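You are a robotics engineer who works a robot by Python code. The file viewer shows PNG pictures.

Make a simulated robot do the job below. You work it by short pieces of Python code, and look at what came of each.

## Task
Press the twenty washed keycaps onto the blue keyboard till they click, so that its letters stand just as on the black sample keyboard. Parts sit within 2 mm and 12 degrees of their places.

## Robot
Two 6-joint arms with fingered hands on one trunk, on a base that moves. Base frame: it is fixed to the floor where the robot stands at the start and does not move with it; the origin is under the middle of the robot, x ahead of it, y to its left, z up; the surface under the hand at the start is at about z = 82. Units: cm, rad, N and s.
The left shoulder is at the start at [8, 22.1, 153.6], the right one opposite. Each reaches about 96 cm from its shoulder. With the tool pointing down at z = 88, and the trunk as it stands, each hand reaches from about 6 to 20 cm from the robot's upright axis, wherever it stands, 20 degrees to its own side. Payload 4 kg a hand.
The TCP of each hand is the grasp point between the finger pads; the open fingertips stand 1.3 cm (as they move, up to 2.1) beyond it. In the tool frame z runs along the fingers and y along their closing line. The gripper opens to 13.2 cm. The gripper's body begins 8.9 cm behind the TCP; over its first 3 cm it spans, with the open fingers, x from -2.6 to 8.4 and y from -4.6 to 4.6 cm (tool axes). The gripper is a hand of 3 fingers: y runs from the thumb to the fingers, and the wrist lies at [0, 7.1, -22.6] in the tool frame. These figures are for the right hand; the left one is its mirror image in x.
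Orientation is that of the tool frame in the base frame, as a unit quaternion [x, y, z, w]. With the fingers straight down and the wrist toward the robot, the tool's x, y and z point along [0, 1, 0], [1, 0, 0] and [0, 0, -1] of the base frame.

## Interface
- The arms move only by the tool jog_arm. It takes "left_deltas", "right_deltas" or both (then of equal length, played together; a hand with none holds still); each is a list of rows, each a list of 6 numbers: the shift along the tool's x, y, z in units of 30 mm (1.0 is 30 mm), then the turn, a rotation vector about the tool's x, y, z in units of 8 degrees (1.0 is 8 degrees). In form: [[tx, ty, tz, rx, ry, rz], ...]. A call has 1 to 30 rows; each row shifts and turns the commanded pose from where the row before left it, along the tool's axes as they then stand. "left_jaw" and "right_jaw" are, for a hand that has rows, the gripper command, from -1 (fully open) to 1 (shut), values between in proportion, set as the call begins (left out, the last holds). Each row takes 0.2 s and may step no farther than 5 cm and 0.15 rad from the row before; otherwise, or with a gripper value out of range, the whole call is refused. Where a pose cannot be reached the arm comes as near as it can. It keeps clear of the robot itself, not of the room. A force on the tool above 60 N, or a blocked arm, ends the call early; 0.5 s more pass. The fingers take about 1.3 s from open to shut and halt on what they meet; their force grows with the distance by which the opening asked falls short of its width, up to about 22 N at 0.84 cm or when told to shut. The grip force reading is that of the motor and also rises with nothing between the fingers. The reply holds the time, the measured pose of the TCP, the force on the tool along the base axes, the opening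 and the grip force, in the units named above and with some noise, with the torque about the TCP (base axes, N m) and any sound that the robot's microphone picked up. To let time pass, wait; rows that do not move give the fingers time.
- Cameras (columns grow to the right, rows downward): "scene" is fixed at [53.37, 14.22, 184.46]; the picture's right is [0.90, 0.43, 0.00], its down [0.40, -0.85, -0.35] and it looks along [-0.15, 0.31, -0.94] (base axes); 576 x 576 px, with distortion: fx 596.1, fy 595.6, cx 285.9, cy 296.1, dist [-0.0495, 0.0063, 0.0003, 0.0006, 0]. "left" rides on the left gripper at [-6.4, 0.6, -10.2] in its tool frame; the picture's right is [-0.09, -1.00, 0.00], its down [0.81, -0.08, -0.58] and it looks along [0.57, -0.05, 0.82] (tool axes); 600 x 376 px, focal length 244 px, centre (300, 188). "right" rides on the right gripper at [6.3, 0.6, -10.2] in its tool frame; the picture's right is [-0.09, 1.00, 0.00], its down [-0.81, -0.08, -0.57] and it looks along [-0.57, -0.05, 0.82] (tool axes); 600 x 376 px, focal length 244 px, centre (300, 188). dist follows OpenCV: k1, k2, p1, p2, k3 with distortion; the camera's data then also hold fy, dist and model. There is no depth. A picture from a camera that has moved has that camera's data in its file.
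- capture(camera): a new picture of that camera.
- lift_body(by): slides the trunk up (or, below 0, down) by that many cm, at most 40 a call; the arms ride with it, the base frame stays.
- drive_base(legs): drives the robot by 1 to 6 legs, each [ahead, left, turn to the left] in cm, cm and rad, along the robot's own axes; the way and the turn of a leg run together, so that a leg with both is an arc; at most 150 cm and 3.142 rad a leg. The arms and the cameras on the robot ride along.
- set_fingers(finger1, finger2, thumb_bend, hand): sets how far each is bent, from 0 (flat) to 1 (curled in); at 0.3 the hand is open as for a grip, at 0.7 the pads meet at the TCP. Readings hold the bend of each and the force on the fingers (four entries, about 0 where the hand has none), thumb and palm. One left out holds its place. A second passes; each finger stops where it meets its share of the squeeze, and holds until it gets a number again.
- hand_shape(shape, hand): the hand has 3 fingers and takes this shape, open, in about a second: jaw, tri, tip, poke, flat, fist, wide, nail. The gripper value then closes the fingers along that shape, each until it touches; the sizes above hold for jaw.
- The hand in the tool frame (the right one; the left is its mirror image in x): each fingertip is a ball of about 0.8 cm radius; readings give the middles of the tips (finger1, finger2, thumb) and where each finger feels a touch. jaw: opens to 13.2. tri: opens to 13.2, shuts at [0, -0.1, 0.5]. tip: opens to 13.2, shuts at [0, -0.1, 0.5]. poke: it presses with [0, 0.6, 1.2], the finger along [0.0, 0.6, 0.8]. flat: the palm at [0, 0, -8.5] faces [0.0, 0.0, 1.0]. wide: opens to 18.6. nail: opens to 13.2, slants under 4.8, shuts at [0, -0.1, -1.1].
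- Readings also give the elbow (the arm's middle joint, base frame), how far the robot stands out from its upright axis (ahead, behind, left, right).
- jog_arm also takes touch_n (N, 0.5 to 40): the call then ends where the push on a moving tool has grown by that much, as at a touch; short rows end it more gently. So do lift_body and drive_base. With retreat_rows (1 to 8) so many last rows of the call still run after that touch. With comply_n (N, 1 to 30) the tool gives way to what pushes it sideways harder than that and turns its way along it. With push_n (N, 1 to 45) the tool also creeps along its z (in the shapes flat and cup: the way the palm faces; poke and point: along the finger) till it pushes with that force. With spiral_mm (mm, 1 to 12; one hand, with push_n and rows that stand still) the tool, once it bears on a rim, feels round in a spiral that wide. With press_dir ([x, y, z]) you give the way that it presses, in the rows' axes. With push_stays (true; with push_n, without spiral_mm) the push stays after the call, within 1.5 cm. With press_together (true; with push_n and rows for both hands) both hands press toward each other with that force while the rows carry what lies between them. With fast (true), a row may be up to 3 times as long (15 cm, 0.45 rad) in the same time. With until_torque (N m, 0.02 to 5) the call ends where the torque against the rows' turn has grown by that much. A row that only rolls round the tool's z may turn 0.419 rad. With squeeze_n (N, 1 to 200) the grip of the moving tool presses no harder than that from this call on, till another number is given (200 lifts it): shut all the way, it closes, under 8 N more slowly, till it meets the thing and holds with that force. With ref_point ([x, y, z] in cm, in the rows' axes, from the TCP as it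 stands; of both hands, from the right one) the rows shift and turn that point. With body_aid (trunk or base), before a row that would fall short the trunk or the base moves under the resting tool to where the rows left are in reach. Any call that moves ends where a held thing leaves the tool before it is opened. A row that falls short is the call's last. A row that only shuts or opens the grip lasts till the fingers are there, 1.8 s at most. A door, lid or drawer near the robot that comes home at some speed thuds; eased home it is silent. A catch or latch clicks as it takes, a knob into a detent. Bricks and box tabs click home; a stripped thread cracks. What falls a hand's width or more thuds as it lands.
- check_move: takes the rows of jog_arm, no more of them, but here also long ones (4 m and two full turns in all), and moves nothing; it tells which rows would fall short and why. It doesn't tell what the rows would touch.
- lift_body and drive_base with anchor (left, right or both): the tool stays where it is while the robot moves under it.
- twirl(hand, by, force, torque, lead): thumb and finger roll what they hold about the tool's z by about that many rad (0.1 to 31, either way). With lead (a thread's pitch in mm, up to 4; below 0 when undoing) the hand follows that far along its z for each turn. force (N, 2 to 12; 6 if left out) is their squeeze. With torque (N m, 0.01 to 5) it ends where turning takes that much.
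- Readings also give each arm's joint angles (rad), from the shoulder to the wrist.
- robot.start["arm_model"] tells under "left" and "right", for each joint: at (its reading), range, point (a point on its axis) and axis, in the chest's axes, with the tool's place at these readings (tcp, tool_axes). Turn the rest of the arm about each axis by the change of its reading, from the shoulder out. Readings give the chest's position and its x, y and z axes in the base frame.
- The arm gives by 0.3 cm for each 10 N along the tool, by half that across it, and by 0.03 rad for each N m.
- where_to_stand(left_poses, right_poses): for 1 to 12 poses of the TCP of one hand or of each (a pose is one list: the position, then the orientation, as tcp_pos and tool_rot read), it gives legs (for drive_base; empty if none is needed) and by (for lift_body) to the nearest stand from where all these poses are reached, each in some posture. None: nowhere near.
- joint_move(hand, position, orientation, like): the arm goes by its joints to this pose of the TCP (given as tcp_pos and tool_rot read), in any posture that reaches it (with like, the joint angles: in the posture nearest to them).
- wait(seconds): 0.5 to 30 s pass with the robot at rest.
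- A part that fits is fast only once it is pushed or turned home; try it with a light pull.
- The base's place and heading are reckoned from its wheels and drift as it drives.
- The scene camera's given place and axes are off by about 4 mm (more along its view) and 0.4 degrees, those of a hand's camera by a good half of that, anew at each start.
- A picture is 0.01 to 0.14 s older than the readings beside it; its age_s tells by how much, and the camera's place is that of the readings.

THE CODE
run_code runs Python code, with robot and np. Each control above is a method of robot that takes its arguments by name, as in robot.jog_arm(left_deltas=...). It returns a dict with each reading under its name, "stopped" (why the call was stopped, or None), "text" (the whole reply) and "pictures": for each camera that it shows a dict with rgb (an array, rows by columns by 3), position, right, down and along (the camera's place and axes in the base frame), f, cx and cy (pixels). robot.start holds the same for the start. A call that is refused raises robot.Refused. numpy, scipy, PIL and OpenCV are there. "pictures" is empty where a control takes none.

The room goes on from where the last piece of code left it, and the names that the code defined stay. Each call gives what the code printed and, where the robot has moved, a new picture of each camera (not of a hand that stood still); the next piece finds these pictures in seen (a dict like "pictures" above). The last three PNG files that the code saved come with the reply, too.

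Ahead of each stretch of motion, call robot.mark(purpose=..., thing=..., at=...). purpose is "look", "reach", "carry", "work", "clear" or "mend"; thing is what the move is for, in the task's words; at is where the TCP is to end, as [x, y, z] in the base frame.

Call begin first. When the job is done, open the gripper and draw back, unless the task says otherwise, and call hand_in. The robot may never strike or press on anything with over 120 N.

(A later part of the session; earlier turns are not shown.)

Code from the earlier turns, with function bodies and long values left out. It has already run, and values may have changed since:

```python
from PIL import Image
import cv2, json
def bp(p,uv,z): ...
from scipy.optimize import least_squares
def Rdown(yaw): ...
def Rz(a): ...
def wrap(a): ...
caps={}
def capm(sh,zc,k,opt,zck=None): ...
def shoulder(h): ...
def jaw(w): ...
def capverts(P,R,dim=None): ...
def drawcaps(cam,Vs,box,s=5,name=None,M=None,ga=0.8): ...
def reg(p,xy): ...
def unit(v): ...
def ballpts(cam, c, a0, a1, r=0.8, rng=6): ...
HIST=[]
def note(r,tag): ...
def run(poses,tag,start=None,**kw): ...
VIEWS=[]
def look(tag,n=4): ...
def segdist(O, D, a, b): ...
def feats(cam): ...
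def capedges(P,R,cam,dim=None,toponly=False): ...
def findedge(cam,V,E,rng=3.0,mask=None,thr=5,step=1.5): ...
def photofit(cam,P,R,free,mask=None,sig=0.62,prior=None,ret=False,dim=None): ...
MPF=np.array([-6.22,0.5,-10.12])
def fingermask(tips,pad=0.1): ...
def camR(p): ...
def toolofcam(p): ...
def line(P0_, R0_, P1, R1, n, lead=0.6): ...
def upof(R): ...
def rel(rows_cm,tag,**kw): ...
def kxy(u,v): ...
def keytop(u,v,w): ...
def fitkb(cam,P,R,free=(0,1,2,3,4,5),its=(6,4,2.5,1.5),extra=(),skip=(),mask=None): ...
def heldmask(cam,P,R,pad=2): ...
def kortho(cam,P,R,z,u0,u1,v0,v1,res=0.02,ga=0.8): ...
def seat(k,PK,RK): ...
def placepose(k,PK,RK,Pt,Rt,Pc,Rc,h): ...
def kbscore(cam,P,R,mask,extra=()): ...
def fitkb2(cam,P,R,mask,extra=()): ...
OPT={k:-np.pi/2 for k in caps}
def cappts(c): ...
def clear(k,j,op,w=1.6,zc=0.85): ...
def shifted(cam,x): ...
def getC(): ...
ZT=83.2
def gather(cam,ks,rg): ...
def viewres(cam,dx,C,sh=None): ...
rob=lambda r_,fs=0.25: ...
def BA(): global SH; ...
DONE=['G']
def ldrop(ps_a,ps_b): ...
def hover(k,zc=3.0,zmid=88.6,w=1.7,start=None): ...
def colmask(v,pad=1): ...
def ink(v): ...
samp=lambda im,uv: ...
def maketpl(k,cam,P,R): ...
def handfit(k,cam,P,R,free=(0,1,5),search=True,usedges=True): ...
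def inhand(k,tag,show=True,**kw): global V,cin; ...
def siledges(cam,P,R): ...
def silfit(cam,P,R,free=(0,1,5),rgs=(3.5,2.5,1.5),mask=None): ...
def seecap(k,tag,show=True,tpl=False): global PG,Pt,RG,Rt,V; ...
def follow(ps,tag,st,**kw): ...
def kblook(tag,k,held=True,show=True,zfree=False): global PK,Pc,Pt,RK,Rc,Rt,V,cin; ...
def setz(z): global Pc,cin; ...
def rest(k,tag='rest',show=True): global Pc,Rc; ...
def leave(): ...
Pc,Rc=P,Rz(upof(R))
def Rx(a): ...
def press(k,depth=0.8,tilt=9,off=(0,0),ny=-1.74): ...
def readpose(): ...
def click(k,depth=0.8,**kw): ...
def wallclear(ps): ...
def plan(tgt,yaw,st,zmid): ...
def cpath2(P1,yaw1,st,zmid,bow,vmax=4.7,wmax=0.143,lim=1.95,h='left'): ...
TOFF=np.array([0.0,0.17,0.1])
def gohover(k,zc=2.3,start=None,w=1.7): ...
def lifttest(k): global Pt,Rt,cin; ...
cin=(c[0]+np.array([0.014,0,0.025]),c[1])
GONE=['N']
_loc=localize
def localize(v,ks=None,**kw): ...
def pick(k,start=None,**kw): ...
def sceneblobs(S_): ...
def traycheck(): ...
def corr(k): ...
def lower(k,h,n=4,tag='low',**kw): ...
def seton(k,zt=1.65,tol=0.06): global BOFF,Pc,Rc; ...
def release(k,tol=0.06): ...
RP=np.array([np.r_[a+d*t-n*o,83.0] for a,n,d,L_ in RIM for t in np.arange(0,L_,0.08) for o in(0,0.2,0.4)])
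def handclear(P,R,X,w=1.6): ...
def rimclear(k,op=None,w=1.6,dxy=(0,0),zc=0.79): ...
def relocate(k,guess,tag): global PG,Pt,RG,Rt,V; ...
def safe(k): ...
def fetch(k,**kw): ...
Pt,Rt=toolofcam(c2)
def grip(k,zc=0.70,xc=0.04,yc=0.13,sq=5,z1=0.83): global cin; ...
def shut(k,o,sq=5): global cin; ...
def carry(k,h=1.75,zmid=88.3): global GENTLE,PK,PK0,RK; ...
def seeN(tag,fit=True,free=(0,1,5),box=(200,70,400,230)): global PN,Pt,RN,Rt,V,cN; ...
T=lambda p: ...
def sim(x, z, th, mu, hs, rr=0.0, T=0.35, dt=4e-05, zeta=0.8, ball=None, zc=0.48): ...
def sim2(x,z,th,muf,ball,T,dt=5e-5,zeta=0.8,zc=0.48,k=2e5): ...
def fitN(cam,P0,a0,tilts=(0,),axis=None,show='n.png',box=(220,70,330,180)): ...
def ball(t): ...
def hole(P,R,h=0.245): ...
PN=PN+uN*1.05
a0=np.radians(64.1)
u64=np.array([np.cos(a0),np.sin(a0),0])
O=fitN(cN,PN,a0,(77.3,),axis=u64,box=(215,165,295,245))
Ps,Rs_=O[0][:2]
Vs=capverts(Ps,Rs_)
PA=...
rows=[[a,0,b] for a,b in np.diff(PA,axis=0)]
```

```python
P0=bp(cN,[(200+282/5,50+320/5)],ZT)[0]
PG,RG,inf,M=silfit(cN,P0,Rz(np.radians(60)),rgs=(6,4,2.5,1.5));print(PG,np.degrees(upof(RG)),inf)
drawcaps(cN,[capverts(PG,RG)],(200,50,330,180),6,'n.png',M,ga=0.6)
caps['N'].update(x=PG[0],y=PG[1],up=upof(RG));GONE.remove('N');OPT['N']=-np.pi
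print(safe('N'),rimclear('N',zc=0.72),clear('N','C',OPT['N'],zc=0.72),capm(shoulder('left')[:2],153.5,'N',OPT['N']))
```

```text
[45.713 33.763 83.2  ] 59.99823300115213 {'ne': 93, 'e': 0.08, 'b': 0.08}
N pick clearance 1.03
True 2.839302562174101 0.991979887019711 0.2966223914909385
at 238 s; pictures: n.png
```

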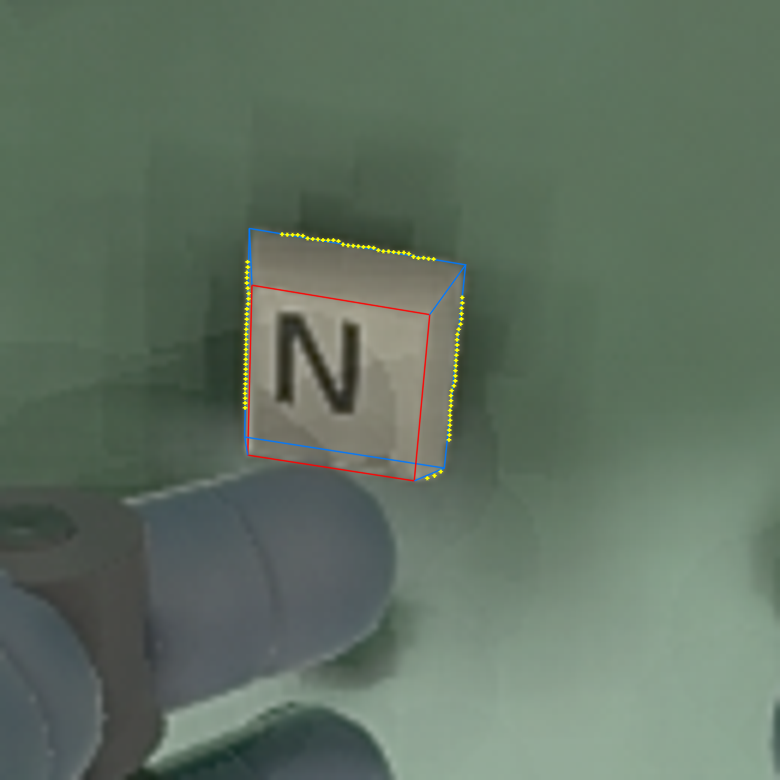

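```python
def gohover(k,zc=2.3,start=None,w=1.7,zmid=88.6,dxy=(0,0)):
    c=caps[k];yaw=c['up']+OPT[k];tgt=np.array([c['x'],c['y'],ZT+zc])+TOFF-Rdown(yaw)@[0.05+dxy[0],0.13+dxy[1],0]
    st=start or readpose();ps=plan(tgt,yaw,st,zmid)
    robot.mark(purpose='reach',thing='keycap '+k,at=[float(x) for x in tgt-[0,0,1.45]])
    return follow(ps,'hover'+k,st,left_jaw=jaw(w)) and seecap(k,'hover'+k)
ok=gohover('N',zmid=86.0) and np.abs((Rt.T@(PG-Pt))[:2]).max()<0.7 and grip('N') and carry('N') and seton('N');print(ok)
```

```text
rows 13 bow 0 tilt 0.00 step 0.55 0.134 margin 0.25 wall 25.4
t 241.4 stop None pos [45.79, 33.77, 85.6] yaw -120.0 F [-0.2, 0.2, -0.2] open 1.53 grip 0.1 ff [0.0, 0.1, 0.0, 0.1, 0.0, 0.0]
hoverN dx [-0.048 -0.022 -0.069 -0.001 -0.004  0.001] 292 0.19 | cap-map [-0.059 -0.051] 0.5 | in tool [ 0.038 -0.019  2.272] yaw 0.3 {'ne': 90, 'e': 0.1, 'b': 0.03}
t 242.5 stop None pos [45.84, 33.89, 84.13] yaw -119.8 F [0.1, -0.2, 0.7] open 1.53 grip 0.1 ff [0.0, 0.0, 0.0, 0.1, 0.0, 0.0]
downN dx [-0.096  0.029 -0.04   0.001  0.001 -0.002] 300 0.21 | cap-map [-0.062  0.047] -0.2 | in tool [0.073 0.083 0.962] yaw -0.2 {'ncc': 0.97, 'ne': 98, 'e': 0.29}
t 243.3 stop None pos [45.8, 33.96, 83.9] yaw -119.8 F [-0.7, -0.3, 1.5] open 0.88 grip 4.7 ff [2.6, 2.2, 0.0, 0.0, 4.0, 0.0]
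    tips [[-1.22, 1.18, 0.47], [1.18, 1.14, 0.51], [0.03, -1.28, 0.45]] touch [[-0.73, 0.84, 0.82], [0.77, 0.84, 0.83], [-0.04, -0.67, 0.62]] 
gripN dx [-0.102  0.11   0.002 -0.    -0.    -0.003] 259 0.19 | cap-map [-0.006  0.095] 1.6 | in tool [0.057 0.088 0.745] yaw 1.6 {'ncc': 0.97, 'ne': 60, 'e': 0.33}
rows 12 bow 0 tilt 0.00 step 4.59 0.088 margin 0.25 wall 5.0
t 246.2 stop None pos [58.57, 64.53, 86.9] yaw -156.0 F [-0.2, 0.3, -0.5] open 0.84 grip 5.1 ff [1.9, 2.5, 0.0, 0.0, 3.9, 0.0]
overN kb [58.956 67.642 84.751] 0.4465 [ 0.002 -0.001  1.   ] {'n': 726, 'med': 0.155, 'bias': -0.11} | tool to seat [0.173 0.218 2.461] axis [ 0.001 -0.008 -1.   ]
   cap in tool [0.045 0.13  0.745] moved [-0.012  0.042 -0.   ] | to seat [0.043 0.17  1.716] yaw 2.3 {'ncc': 0.96, 'ne': 44, 'e': 0.49}
   6dof [-0.025  0.144  0.623] [ 0.02   0.128 -0.992] yaw 5.5 {'ncc': 0.97, 'ne': 42, 'e': 0.12}
t 247.3 stop None pos [58.64, 64.26, 86.2] yaw -158.7 F [-0.3, -0.8, -0.9] open 0.84 grip 5.2 ff [1.8, 2.5, 0.0, 0.0, 4.0, 0.0]
lowN kb [58.956 67.598 84.686] 0.4452 [ 0.003 -0.003  1.   ] {'n': 731, 'med': 0.185, 'bias': -0.14} | tool to seat [0.035 0.04  1.689] axis [ 0.001  0.    -1.   ]
   cap in tool [0.006 0.139 0.685] moved [-0.004  0.007  0.   ] | to seat [-0.103  0.044  1.005] yaw -1.7 {'ncc': 0.97, 'ne': 54, 'e': 0.28}
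t 248.3 stop None pos [58.66, 64.25, 86.21] yaw -158.7 F [0.7, -0.5, 0.4] open 1.35 grip 0.2 ff [0.0, 0.1, 0.0, 0.0, 0.0, 0.1]
    tips [[-1.15, 1.51, 0.61], [1.25, 1.53, 0.64], [-0.02, -1.72, 0.39]] touch None 
restN kb [58.943 67.603 84.698] 0.4458 [ 0.003 -0.003  1.   ] {'n': 761, 'med': 0.17, 'bias': -0.14} | tool to seat [0.057 0.018 1.682] axis [ 0.003  0.001 -1.   ]
   rests at [-0.005  0.07   0.17 ] yaw 0.5 {'ncc': 0.96, 'ne': 87, 'e': 0.16} height if centred 0.04 | tilt fit [-0.003  0.069  0.17 ] [ 0.006 -0.014  1.   ] {'ncc': 0.96, 'ne': 87, 'e': 0.17}
True
at 248 s; pictures: scene, left, grip.png, rel.png, l.png
```

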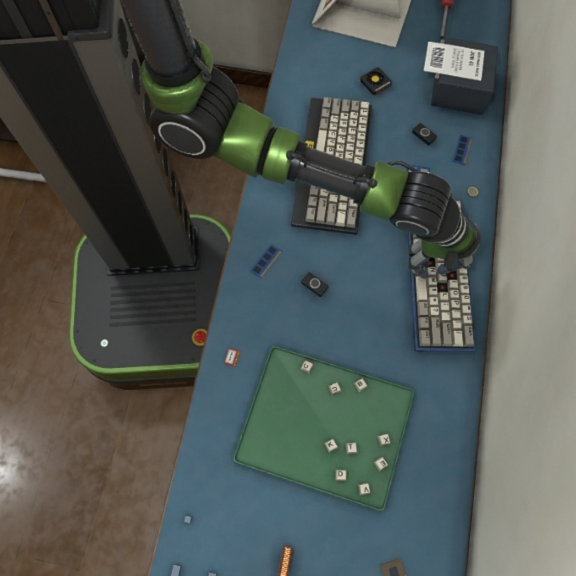

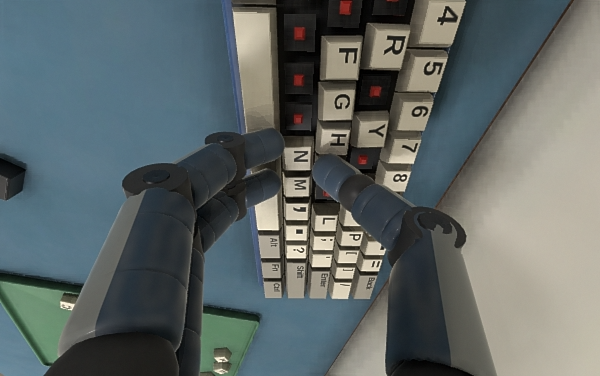

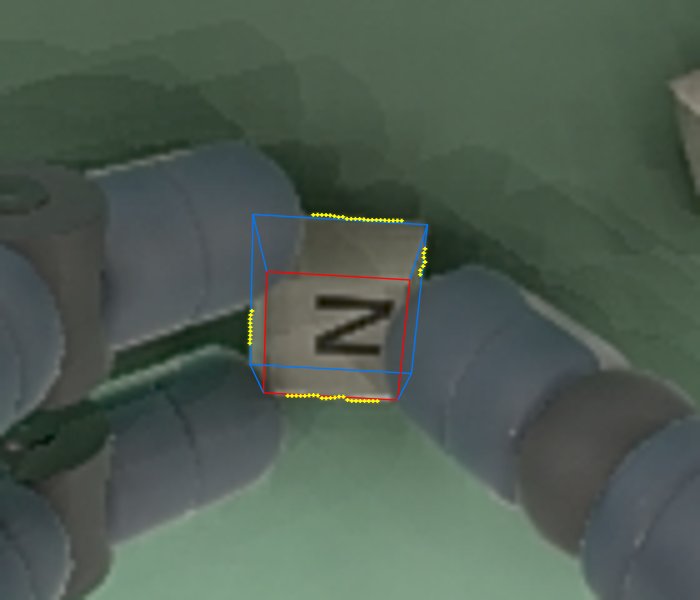

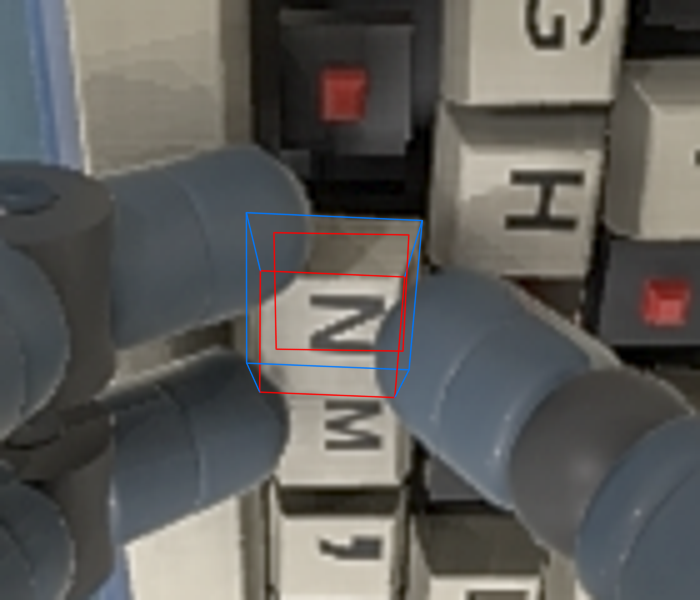

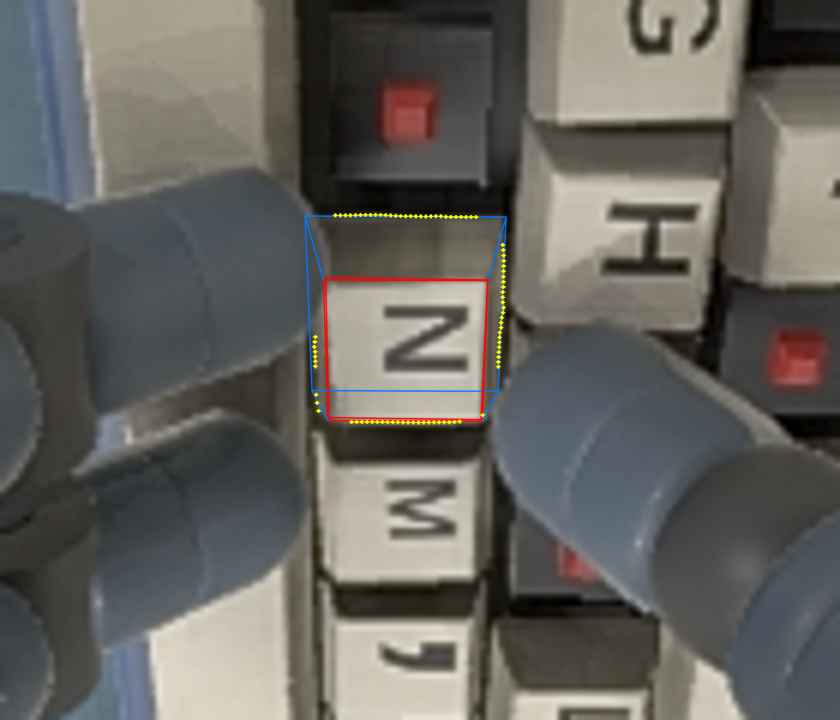

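```python
ok=click('N') and fetch('U');print(ok,DONE)
```

```text
t 251.5 stop None pos [57.45, 63.68, 86.84] yaw -158.7 F [-0.6, -0.6, 0.2] open 1.56 grip 0.1 ff [0.1, 0.0, 0.1, 0.0, 0.1, 0.1]
   heard snap
tray 9 blobs; off: []
U pick clearance 0.62
rows 40 bow 0 tilt 0.32 step 1.15 0.142 margin 0.06 wall 5.7
t 258.2 stop None pos [53.36, 43.8, 88.46] yaw 67.6 F [-0.3, 0.3, -0.3] open 1.5 grip 0.0 ff [0.0, 0.0, 0.0, 0.0, 0.0, 0.0]
t 260.7 stop None pos [52.24, 37.24, 85.45] yaw 140.4 F [-0.5, -1.0, 0.5] open 1.5 grip 0.1 ff [0.1, 0.1, 0.0, 0.0, 0.0, 0.0]
hoverU dx [ 0.027 -0.146 -0.125 -0.002 -0.    -0.   ] 431 0.18 | cap-map [-0.012  0.022] -0.6 | in tool [0.031 0.277 2.225] yaw -0.7 {'ne': 51, 'e': 0.14, 'b': -0.17}
t 261.9 stop None pos [51.9, 37.36, 84.01] yaw 140.0 F [0.4, -1.2, 0.0] open 1.5 grip 0.0 ff [0.1, 0.1, 0.0, 0.0, 0.0, 0.1]
downU dx [-0.024 -0.022 -0.116 -0.002 -0.001 -0.   ] 488 0.2 | cap-map [0.003 0.026] -1.3 | in tool [0.016 0.101 0.84 ] yaw -0.9 {'ncc': 0.97, 'ne': 59, 'e': 0.23}
t 262.7 stop None pos [52.02, 37.42, 83.97] yaw 140.0 F [0.7, -0.6, 2.6] open 0.77 grip 4.9 ff [2.3, 1.9, 0.0, 0.0, 4.4, 0.0]
    tips [[-1.14, 1.23, 0.51], [1.21, 1.19, 0.51], [-0.05, -1.29, 0.41]] touch [[-0.8, 0.76, 0.84], [0.77, 0.82, 0.78], [-0.02, -0.65, 0.61]] 
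gripU dx [-0.102 -0.187 -0.131 -0.005 -0.001 -0.001] 474 0.23 | cap-map [-0.025  0.045] -2.6 | in tool [0.024 0.097 0.717] yaw -2.2 {'ncc': 0.95, 'ne': 34, 'e': 0.25}
rows 30 bow 0 tilt 0.27 step 1.94 0.138 margin 0.06 wall 0.6
t 269.3 stop None pos [62.25, 65.16, 86.97] yaw -62.6 F [-0.3, 0.0, -0.2] open 0.65 grip 5.2 ff [2.9, 2.1, 0.1, 0.1, 4.3, 0.0]
overU kb [59.118 67.517 84.585] 0.4473 [ 0.002 -0.001  1.   ] {'n': 1510, 'med': 0.155, 'bias': -0.18} | tool to seat [-0.178 -0.244  2.46 ] axis [ 0.005  0.002 -1.   ]
   cap in tool [-0.07   0.196  0.716] moved [-0.094  0.1   -0.001] | to seat [-0.237 -0.441  1.744] yaw -4.7 {'ncc': 0.95, 'ne': 48, 'e': 0.49}
   6dof [-0.091  0.206  0.653] [ 0.08   0.067 -0.995] yaw -5.0 {'ncc': 0.97, 'ne': 51, 'e': 0.1}
t 270.5 stop None pos [62.25, 65.61, 86.27] yaw -58.4 F [-0.1, -0.2, 0.2] open 0.65 grip 5.4 ff [2.9, 2.1, 0.0, 0.0, 4.2, 0.0]
lowU kb [59.129 67.542 84.529] 0.4476 [ 0.002 -0.     1.   ] {'n': 1582, 'med': 0.152, 'bias': -0.17} | tool to seat [-0.012  0.13   1.707] axis [ 0.006 -0.001 -1.   ]
   cap in tool [-0.099  0.202  0.657] moved [0.005 0.004 0.   ] | to seat [-0.084 -0.082  1.05 ] yaw -0.3 {'ncc': 0.96, 'ne': 47, 'e': 0.43}
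t 270.9 stop None pos [62.44, 65.71, 86.24] yaw -58.4 F [0.3, 0.5, -0.3] open 0.65 grip 4.7 ff [2.9, 2.0, 0.0, 0.0, 4.3, 0.1]
    tips [[-1.14, 1.23, 0.51], [1.21, 1.19, 0.51], [0.07, -1.22, 0.41]] touch [[-0.76, 0.84, 0.75], [0.64, 0.95, 0.99], [-0.07, -0.61, 0.69]] 
trimU kb [59.43  67.508 84.747] 0.4468 [0.001 0.001 1.   ] {'n': 1589, 'med': 0.162, 'bias': -0.15} | tool to seat [0.071 0.162 1.696] axis [ 0.007 -0.001 -1.   ]
   cap in tool [-0.1    0.203  0.657] moved [0.003 0.005 0.   ] | to seat [-0.002 -0.052  1.039] yaw -0.2 {'ncc': 0.96, 'ne': 47, 'e': 0.41}
t 272.0 stop None pos [62.44, 65.72, 86.24] yaw -58.4 F [-0.2, 0.2, 0.2] open 1.46 grip 0.2 ff [0.0, 0.0, 0.0, 0.0, 0.0, 0.0]
    tips [[-1.2, 1.62, 0.57], [1.19, 1.54, 0.52], [0.0, -1.67, 0.43]] touch None 
restU kb [59.417 67.486 84.739] 0.4468 [0.001 0.001 1.   ] {'n': 1565, 'med': 0.155, 'bias': -0.16} | tool to seat [0.091 0.178 1.693] axis [ 0.007 -0.001 -1.   ]
   rests at [0.013 0.005 0.17 ] yaw -2.1 {'ncc': 0.98, 'ne': 49, 'e': 0.43} height if centred 0.20 | tilt fit [0.019 0.007 0.17 ] [ 0.059 -0.003  0.998] {'ncc': 0.98, 'ne': 66, 'e': 0.26}
True ['G', 'J', 'H', 'M', 'Y', 'R', 'I', 'W', 'S', 'F', 'N']
at 272 s; pictures: scene, left, grip.png, rel.png, l.png
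```

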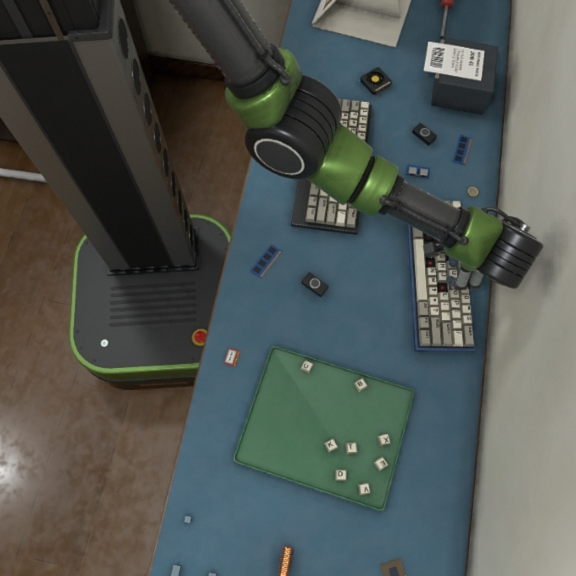

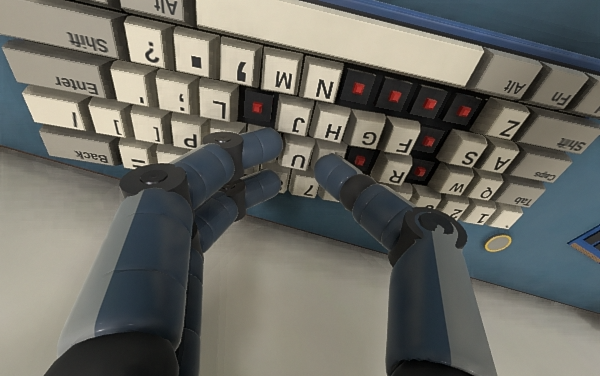

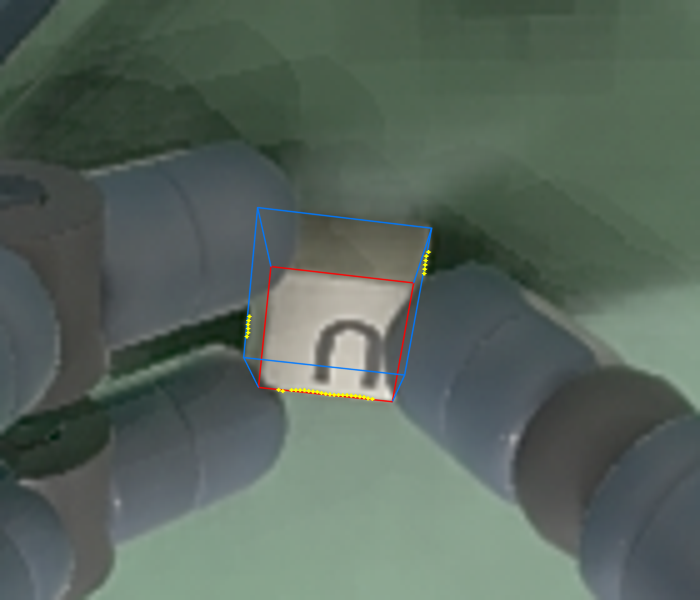

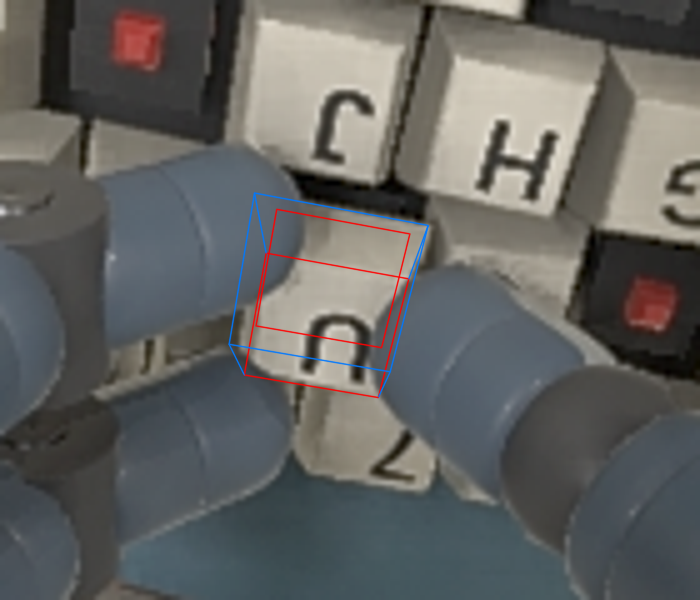

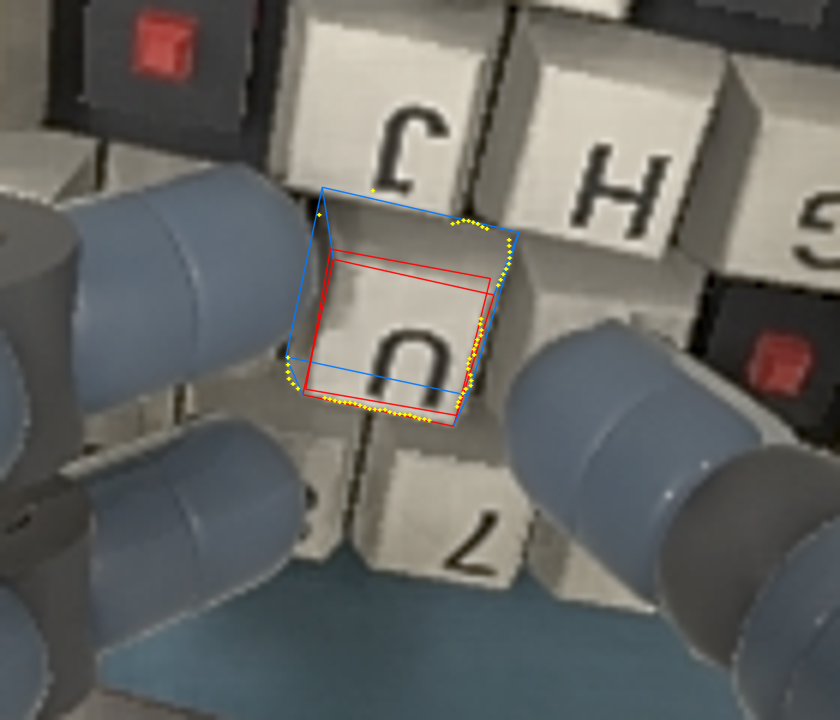

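```python
def rimtool(k,op=None):
    c=caps[k];R=Rdown(c['up']+(OPT[k] if op is None else op));X=(RP-[c['x'],c['y'],ZT])@R;return X[np.linalg.norm(X[:,:2],axis=1)<5][:,:2]
im=np.full((400,2000,3),255,np.uint8)
for i,k in enumerate('CBXEV'):
    T=lambda p:(int(200+400*i-p[1]*40),int(200+p[0]*40))
    X=rimtool(k)
    for p in X:cv2.circle(im,T(p),1,(0,140,0),-1)
    for j in caps:
        if j in DONE+['U']:continue
        c=caps[k];R=Rdown(c['up']+OPT[k]);Q=(capverts(np.array([caps[j]['x'],caps[j]['y'],ZT]),Rz(caps[j]['up']))-[c['x'],c['y'],ZT])@R
        if np.abs(Q[:,:2]).max()<5:
            for a in(0,4):cv2.polylines(im,[np.array([T(q) for q in Q[a:a+4]])],True,(0,0,0),1)
            cv2.putText(im,j,T(Q.mean(0)),0,0.6,(0,0,0))
    for p in((-1.2,1.5),(1.2,1.5),(0,-1.8)):cv2.circle(im,T(p),32,(255,0,0),1)
    n=X[np.argmin(np.linalg.norm(X,axis=1))];print(k,'yaw %.0f'%np.degrees(wrap(caps[k]['up']+OPT[k])),'nearest rim point',n,np.linalg.norm(n),'needs -y',[d for d in np.arange(0,3,0.1) if rimclear(k,zc=0.72,dxy=(Rdown(caps[k]['up']+OPT[k])@[0,-d,0])[:2])>0.1][:1],'+y',[d for d in np.arange(0,3,0.1) if rimclear(k,zc=0.72,dxy=(Rdown(caps[k]['up']+OPT[k])@[0,d,0])[:2])>0.1][:1],'-x',[d for d in np.arange(0,3,0.1) if rimclear(k,zc=0.72,dxy=(Rdown(caps[k]['up']+OPT[k])@[-d,0,0])[:2])>0.1][:1],'+x',[d for d in np.arange(0,3,0.1) if rimclear(k,zc=0.72,dxy=(Rdown(caps[k]['up']+OPT[k])@[d,0,0])[:2])>0.1][:1])
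    sh=shoulder('left')[:2]
    print('   margins',[(z,round(capm(sh,z,k,-np.pi/2),2),round(capm(sh,z,k,-np.pi),2)) for z in (153.5,148)],'across rim %.2f'%rimclear(k,op=-np.pi,zc=0.72))
for k in 'TKD':print(k,[(z,round(capm(sh,z,k,-np.pi/2),2),round(capm(sh,z,k,-np.pi),2)) for z in (153.5,150,148,146)],[(round(clear(k,j,-np.pi,zc=0.72),2),j) for j in 'TKDEV' if j!=k])
Image.fromarray(im).save('o.png')
```

```text
C yaw 89 nearest rim point [0.237 1.221] 1.243957083556004 needs -y [np.float64(1.2000000000000002)] +y [np.float64(1.3)] -x [] +x []
   margins [(153.5, np.float64(0.31), np.float64(-0.06)), (148, np.float64(0.18), np.float64(-0.22))] across rim -0.24
B yaw 56 nearest rim point [0.855 0.931] 1.264287244342495 needs -y [np.float64(1.9000000000000001)] +y [] -x [np.float64(2.1)] +x []
   margins [(153.5, np.float64(0.28), np.float64(-0.0)), (148, np.float64(0.14), np.float64(-0.2))] across rim -0.36
X yaw -141 nearest rim point [ 1.121 -2.016] 2.3072307850042875 needs -y [np.float64(2.4000000000000004)] +y [np.float64(0.4)] -x [np.float64(0.7000000000000001)] +x []
   margins [(153.5, np.float64(0.19), np.float64(0.03)), (148, np.float64(0.21), np.float64(0.01))] across rim 0.56
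E yaw -122 nearest rim point [ 1.386 -1.235] 1.8567446384940376 needs -y [] +y [np.float64(0.5)] -x [np.float64(0.5)] +x []
   margins [(153.5, -1, np.float64(-0.04)), (148, np.float64(0.15), np.float64(-0.05))] across rim -0.19
V yaw -146 nearest rim point [1.791 0.876] 1.9938581903108104 needs -y [] +y [] -x [np.float64(0.6000000000000001)] +x [np.float64(1.8)]
   margins [(153.5, -1, np.float64(0.15)), (148, np.float64(0.16), np.float64(0.13))] across rim -0.24
T [(153.5, -1, -1), (150, np.float64(0.14), -1), (148, np.float64(0.19), np.float64(0.02)), (146, np.float64(0.13), np.float64(-0.06))] [(np.float64(1.29), 'K'), (np.float64(0.75), 'D'), (np.float64(1.65), 'E'), (np.float64(2.69), 'V')]
K [(153.5, np.float64(0.22), -1), (150, np.float64(0.18), np.float64(-0.0)), (148, np.float64(0.13), np.float64(-0.09)), (146, np.float64(0.08), np.float64(-0.16))] [(np.float64(0.01), 'T'), (np.float64(1.1), 'D'), (np.float64(4.27), 'E'), (np.float64(4.25), 'V')]
D [(153.5, -1, -1), (150, -1, -1), (148, np.float64(0.04), -1), (146, np.float64(0.14), -1)] [(np.float64(0.89), 'T'), (np.float64(1.13), 'K'), (np.float64(4.53), 'E'), (np.float64(0.78), 'V')]
at 272 s; pictures: o.png
```

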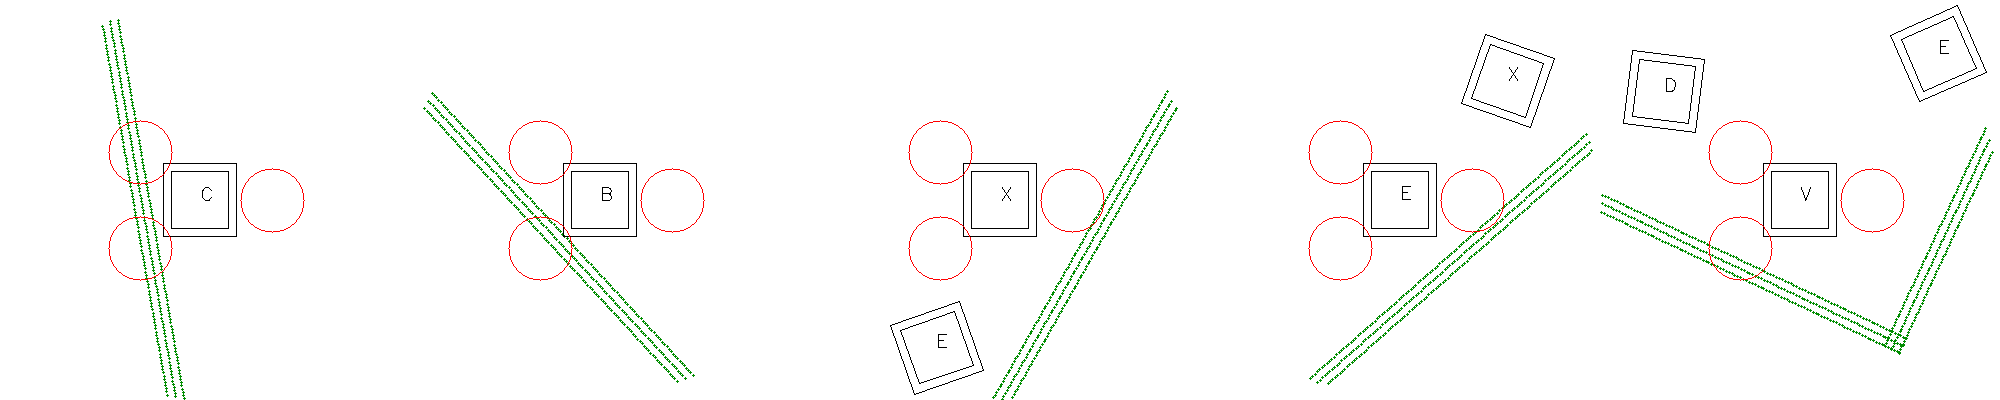

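```python
for h in HIST:
    if h['tag'].endswith('R'):r=h['r'];print(h['tag'],r['left_tcp_pos'],r['left_contact_force'],r['left_finger forces'],r.get('left_touch'),r['stopped'])
for v in VIEWS:
    if v['tag'].endswith('R') and 'tool' in v: print(v['tag'],v['tool'][0],'cap top z in tool %.2f'%(v['tool'][0][2]-ZT))
```

```text
hoverR [43.73, 22.27, 85.41] [-0.5, -0.1, 0.3] [0.0, 0.0, 0.0, 0.0, 0.1, 0.0] None None
downR [43.56, 22.48, 84.25] [-0.7, 1.0, 6.3] [0.0, 6.7, 0.1, 0.0, 0.0, 0.0] [None, [1.6, 1.46, 1.3], None] None
easeR [43.77, 22.37, 84.46] [0.1, 0.1, 1.7] [0.0, 2.4, 0.0, 0.1, 0.1, 0.1] [None, [1.54, 1.54, 1.48], None] None
dragR [45.06, 21.88, 84.69] [0.4, -0.2, -0.6] [0.1, 0.0, 0.0, 0.0, 0.0, 0.1] None None
downR [45.0, 22.09, 83.9] [0.0, -0.5, 0.2] [0.1, 0.0, 0.1, 0.1, 0.0, 0.0] None None
gripR [45.07, 21.87, 84.05] [-0.1, 0.7, 0.9] [1.8, 3.8, 0.1, 0.0, 5.4, 0.0] [[-0.55, 0.94, 0.8], [0.83, 0.66, 0.74], [0.1, -0.57, 0.54]] None
carryR [59.78, 70.34, 87.33] [-0.8, -0.6, -1.0] [1.9, 3.1, 0.0, 0.0, 4.9, 0.1] [[-0.73, 0.91, 1.06], [0.8, 0.58, 0.69], [0.07, -0.67, 0.71]] None
lowR [59.91, 70.6, 86.21] [0.2, 0.0, 0.0] [2.1, 3.0, 0.0, 0.0, 5.0, 0.0] [[-0.75, 0.9, 1.12], [0.83, 0.62, 0.67], [0.17, -0.63, 0.59]] None
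openR [59.89, 70.64, 86.21] [0.5, -0.5, -0.1] [0.1, 0.0, 0.1, 0.0, 0.0, 0.0] None None
pressR [60.36, 69.22, 86.84] [0.4, 0.7, -0.1] [0.1, 0.1, 0.1, 0.1, 0.0, 0.1] None None
hoverR [43.573 22.177 85.461] cap top z in tool 2.26
downR [43.473 22.323 84.278] cap top z in tool 1.08
easeR [43.598 22.29  84.447] cap top z in tool 1.25
dragR [44.908 21.777 84.73 ] cap top z in tool 1.53
downR [44.951 21.896 83.983] cap top z in tool 0.78
gripR [44.941 21.819 83.991] cap top z in tool 0.79
at 272 s; pictures: none, as the robot has not moved
```

```python
def localize(v,ks=None,**kw):
    ks=[k for k in caps if k not in DONE and k not in GONE] if ks is None else ks
    d0=np.array([-0.08,-0.15,-0.065,0,0,0])
    try: c,n,e=_loc(v,ks,**kw) if ks else (None,0,0)
    except Exception as ex: n=0
    if n<40: v['dx']=d0;feats(v);return shifted(v,d0),0,0
    if n<260:
        a=0.3+0.5*max(0,n-100)/160;d0[2]=a*np.clip(v['dx'][2],-0.25,0.12)+(1-a)*d0[2];w=np.array([5,5,400,500,500,500.]);C=getC();print('   (few marks: dz %.2f -> %.2f)'%(v['dx'][2],d0[2]))
        v['dx']=least_squares(lambda dx:np.r_[rob(viewres(v,dx,C)),(dx-d0)*w],v['dx']).x;c=shifted(v,v['dx'])
    return c,n,e
ok=click('U') and 'C' not in traycheck() and gohover('C',dxy=(-1.0,-0.1));print(ok,DONE)
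```

```text
t 275.1 stop None pos [63.08, 64.24, 86.83] yaw -58.3 F [-0.3, 0.0, 0.2] open 1.38 grip 0.1 ff [0.0, 0.1, 0.1, 0.0, 0.1, 0.0]
   heard snap
tray 8 blobs; off: []
rows 22 bow 0 tilt 0.31 step 1.84 0.138 margin 0.06 wall 1.1
t 280.0 stop None pos [44.96, 38.83, 85.64] yaw 88.7 F [-0.4, -0.3, -0.2] open 1.67 grip 0.1 ff [0.1, 0.0, 0.0, 0.1, 0.0, 0.0]
   (few marks: dz -0.06 -> -0.06)
hoverC dx [-0.031 -0.394 -0.063 -0.    -0.     0.   ] 48 0.25 | cap-map [0.017 0.029] -0.8 | in tool [-0.996  0.064  2.591] yaw -0.7 {'ne': 94, 'e': 0.14, 'b': -0.05}
True ['G', 'J', 'H', 'M', 'Y', 'R', 'I', 'W', 'S', 'F', 'N', 'U']
at 280 s; pictures: scene, left, hove.png
```

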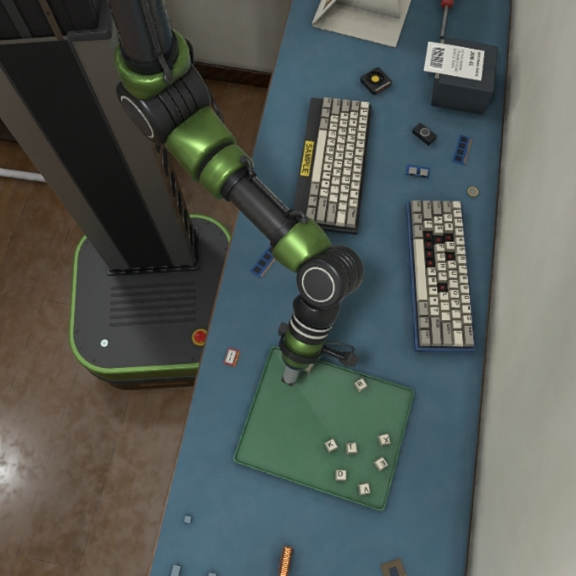

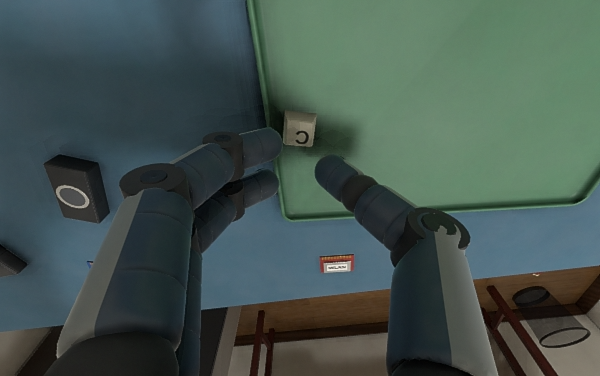

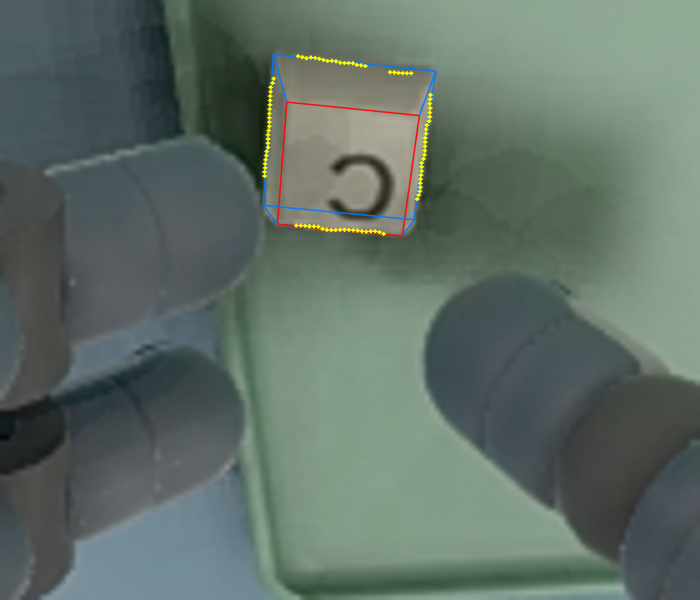

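```python
def hookdown(k,fx=-1.17,yc=0.42,zc=1.47,zfix=0):
    d=Rt.T@(PG-Pt)-[fx,yc,zc]+[0,0,zfix]
    robot.mark(purpose='work',thing='keycap '+k+' (draw it off the tray rim)',at=[float(x) for x in Pt+Rt@(d+[0,-1.8,0])])
    r=rel([d*[0.45,0.45,0.25],d*[0.45,0.45,0.42],d*[0.1,0.1,0.25],d*[0,0,0.08]],'hook'+k,touch_n=3);seecap(k,'hook'+k,tpl=True);return r
r=hookdown('C',zfix=-0.06)
```

```text
t 281.1 stop None pos [44.69, 38.46, 84.62] yaw 88.7 F [0.1, -0.4, 0.6] open 1.67 grip 0.0 ff [0.0, 0.0, 0.0, 0.1, 0.1, 0.1]
    tips [[-1.2, 1.62, 0.57], [1.19, 1.7, 0.52], [0.02, -1.81, 0.45]] touch None 
hookC dx [-0.08  -0.15  -0.065  0.     0.     0.   ] 0 0 | cap-map [0.031 0.407] -0.8 | in tool [-1.188  0.425  1.59 ] yaw -0.6 {'ncc': 0.98, 'ne': 84, 'e': 0.19}
at 281 s; pictures: scene, left, hook.png
```

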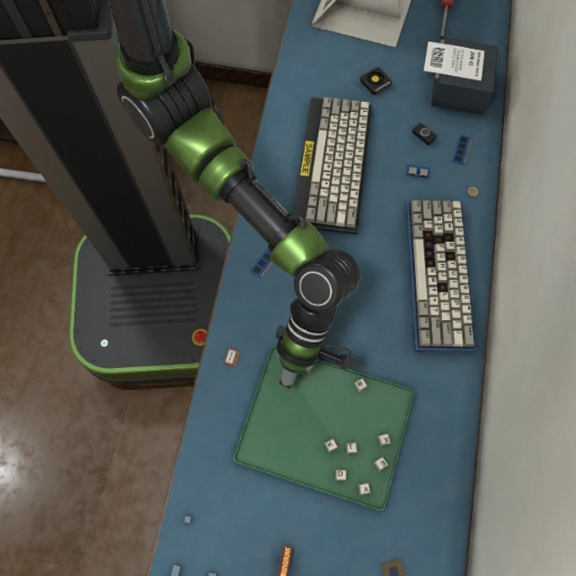

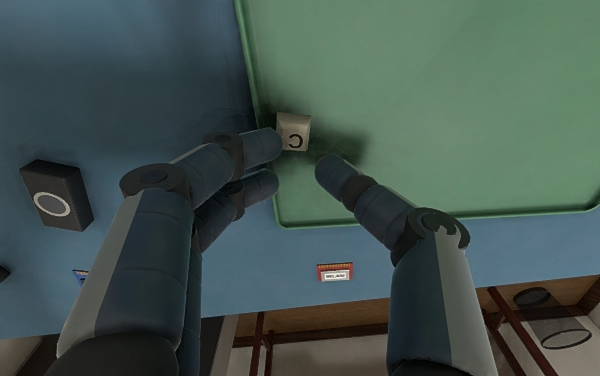

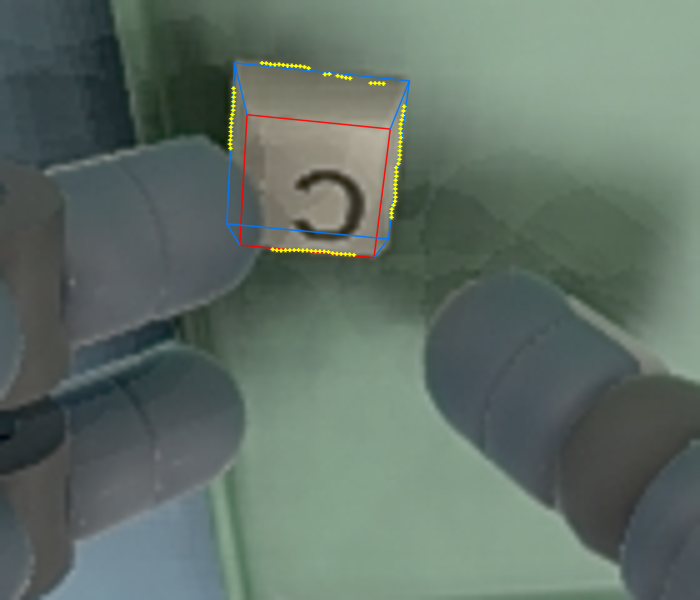

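```python
D0=np.array([-0.03,-0.35,-0.065,0,0,0])
def localize(v,ks=None,**kw):
    ks=[k for k in caps if k not in DONE and k not in GONE] if ks is None else ks
    d0=D0.copy()
    try: c,n,e=_loc(v,ks,**kw) if ks else (None,0,0)
    except Exception as ex: n=0
    if n<40: v['dx']=d0;feats(v);return shifted(v,d0),0,0
    if n<260:
        a=0.3+0.5*max(0,n-100)/160;d0[2]=a*np.clip(v['dx'][2],-0.25,0.12)+(1-a)*d0[2];w=np.array([5,5,400,500,500,500.]);C=getC();print('   (few marks: dz %.2f -> %.2f)'%(v['dx'][2],d0[2]))
        v['dx']=least_squares(lambda dx:np.r_[rob(viewres(v,dx,C)),(dx-d0)*w],v['dx']).x;c=shifted(v,v['dx'])
    D0[:2]=v['dx'][:2]
    return c,n,e
def drag(k,L,dz,sx):
    f=np.array([0.055,0.16,0.245,0.27,0.19,0.08])
    rows=[[0,-L*x,dz if i==0 else 0] for i,x in enumerate(f)]+[[sx*0.08,0.3,-0.03],[sx*0.46,0.25,-0.07],[sx*0.46,0.05,-0.03]]
    r=rel(rows,'drag'+k,touch_n=5);relocate(k,(0.05,0.13),'drag'+k);return r
r=drag('C',1.85,0.08,-1.2)
```

```text
t 283.4 stop None pos [45.94, 37.2, 84.63] yaw 88.7 F [0.5, -0.7, 0.3] open 1.68 grip 0.1 ff [0.1, 0.0, 0.1, 0.0, 0.0, 0.1]
    tips [[-1.2, 1.62, 0.57], [1.19, 1.7, 0.52], [0.02, -1.81, 0.45]] touch None 
dragC dx [-0.03  -0.35  -0.065  0.     0.     0.   ] 0 0 in tool [-0.057  0.094  1.486] yaw -2.0 {'ncc': 0.98, 'ne': 73, 'e': 0.29} rim 0.33
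at 283 s; pictures: scene, left, l.png
```

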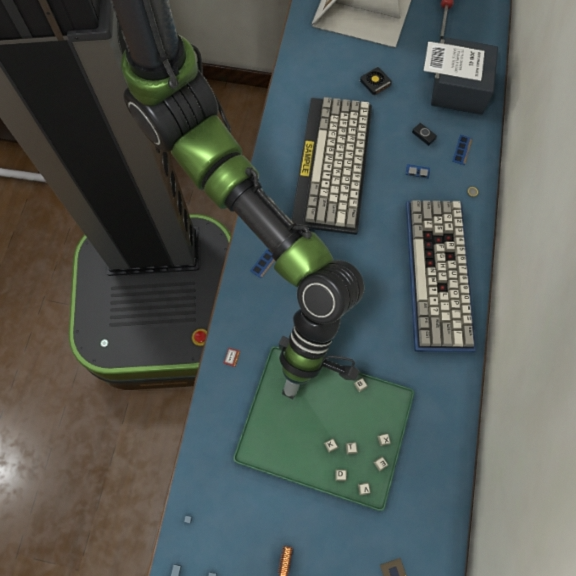

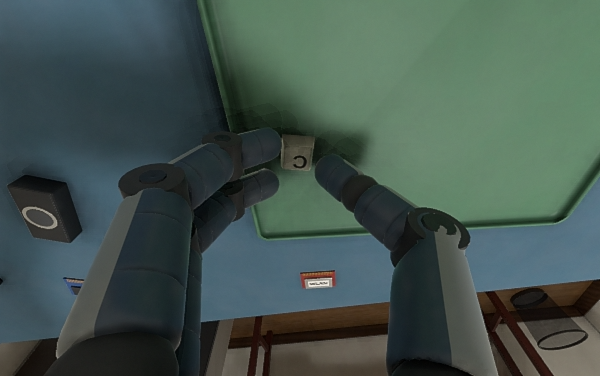

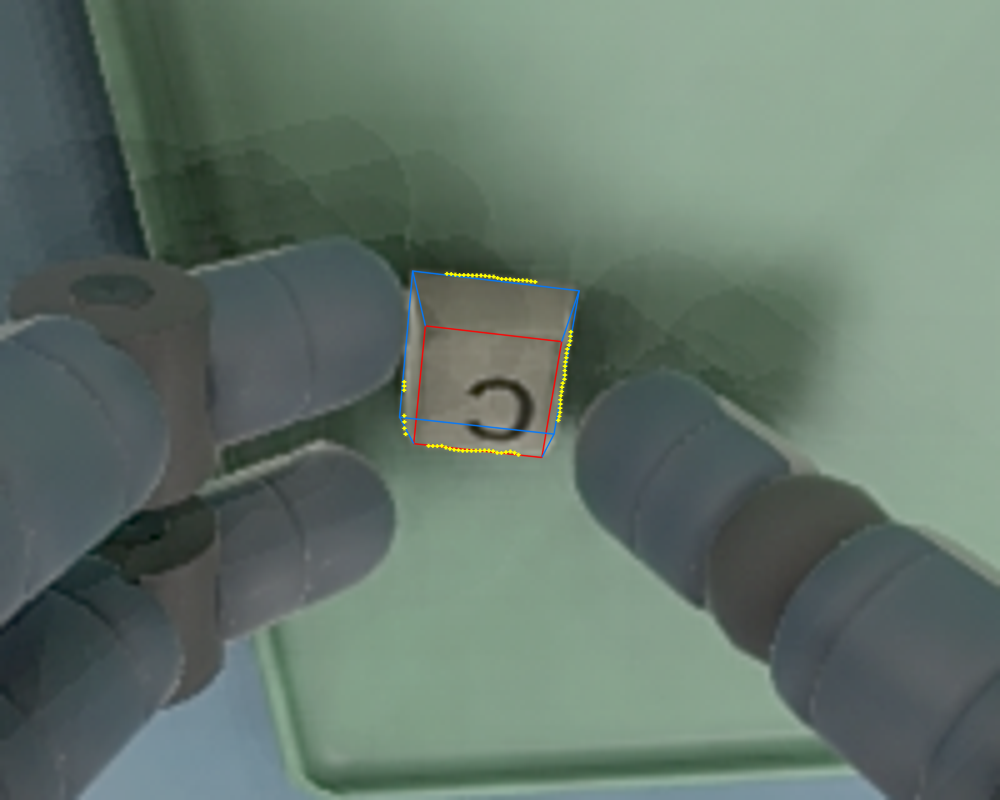

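```python
def shut(k,o,sq=5):
    global cin,Pc,Rc
    r=rel([list(o)],'grip'+k,left_jaw=1.0,squeeze_n=sq)
    seecap(k,'grip'+k,tpl=True);c=Rt.T@(PG-Pt);z=c[2];d=c-MPF;c=c+d*0.65*(0.745-z)/d[2];cin=c,Rt.T@RG;print('   cin',c)
    return r['left_opening']>0.7 and z<0.86
print(MPF)
ok=grip('C',zc=0.68) and carry('C') and seton('C');print(ok)
```

```text
[ -6.22   0.5  -10.12]
t 284.6 stop None pos [46.02, 37.05, 84.05] yaw 87.0 F [-0.3, 0.5, 0.1] open 1.68 grip 0.1 ff [0.0, 0.1, 0.0, 0.0, 0.1, 0.0]
downC dx [-0.03  -0.35  -0.065  0.     0.     0.   ] 0 0 | cap-map [-0.079  0.037] 2.3 | in tool [0.069 0.086 0.912] yaw 2.1 {'ncc': 0.98, 'ne': 100, 'e': 0.23}
t 285.5 stop None pos [45.87, 37.01, 83.85] yaw 86.9 F [-0.4, -0.2, 1.4] open 0.88 grip 4.9 ff [2.4, 2.0, 0.0, 0.1, 4.2, 0.0]
    tips [[-1.24, 1.22, 0.69], [1.2, 1.2, 0.42], [-0.04, -1.37, 0.42]] touch [[-0.83, 0.7, 0.86], [0.68, 0.73, 0.86], [0.02, -0.68, 0.59]] 
gripC dx [-0.03  -0.35  -0.065  0.     0.     0.   ] 0 0 | cap-map [-0.072 -0.305] -0.6 | in tool [0.05  0.013 0.721] yaw -0.7 {'ncc': 0.97, 'ne': 57, 'e': 0.26}
   cin [0.059 0.012 0.736]
rows 24 bow 0 tilt 0.32 step 1.98 0.139 margin 0.07 wall 5.9
t 290.9 stop None pos [56.1, 69.39, 86.89] yaw -63.7 F [-0.1, 0.7, 0.8] open 0.79 grip 5.5 ff [2.9, 1.5, 0.0, 0.1, 4.0, 0.0]
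overC kb [59.265 67.373 84.628] 0.4489 [ 0.001 -0.     1.   ] {'n': 783, 'med': 0.131, 'bias': -0.1} | tool to seat [-0.226  0.098  2.39 ] axis [ 0.004 -0.004 -1.   ]
   cap in tool [-0.003  0.099  0.737] moved [-0.062  0.087  0.   ] | to seat [-0.225 -0.004  1.653] yaw -4.4 {'ncc': 0.95, 'ne': 46, 'e': 0.9}
   6dof [-0.097  0.118  0.549] [ 0.105  0.096 -0.99 ] yaw -2.0 {'ncc': 0.97, 'ne': 49, 'e': 0.1}
t 292.0 stop None pos [56.25, 69.36, 86.28] yaw -60.3 F [-0.9, -0.2, 0.2] open 0.73 grip 5.0 ff [3.0, 1.8, 0.0, 0.0, 4.1, 0.1]
lowC kb [59.281 67.38  84.758] 0.447 [-0.001  0.     1.   ] {'n': 839, 'med': 0.144, 'bias': -0.09} | tool to seat [0.033 0.015 1.71 ] axis [ 0.004 -0.002 -1.   ]
   cap in tool [-0.047  0.097  0.676] moved [-0.009 -0.004 -0.   ] | to seat [-0.004 -0.086  1.034] yaw 0.2 {'ncc': 0.93, 'ne': 47, 'e': 0.65}
t 293.2 stop None pos [56.26, 69.36, 86.28] yaw -60.3 F [-0.4, -0.6, 0.1] open 1.53 grip 0.2 ff [0.0, 0.0, 0.0, 0.1, 0.0, 0.1]
    tips [[-1.24, 1.57, 0.57], [1.13, 1.59, 0.61], [-0.03, -1.72, 0.32]] touch None 
restC kb [59.282 67.385 84.752] 0.4469 [-0.001  0.     1.   ] {'n': 809, 'med': 0.141, 'bias': -0.1} | tool to seat [0.04  0.003 1.708] axis [ 0.004 -0.002 -1.   ]
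   rests at [ 0.008 -0.002  0.17 ] yaw -4.4 {'ncc': 0.98, 'ne': 58, 'e': 0.31} height if centred 0.18 | tilt fit [ 0.016 -0.005  0.17 ] [ 0.043 -0.012  0.999] {'ncc': 0.98, 'ne': 59, 'e': 0.19}
True
at 293 s; pictures: scene, left, grip.png, rel.png, l.png
```

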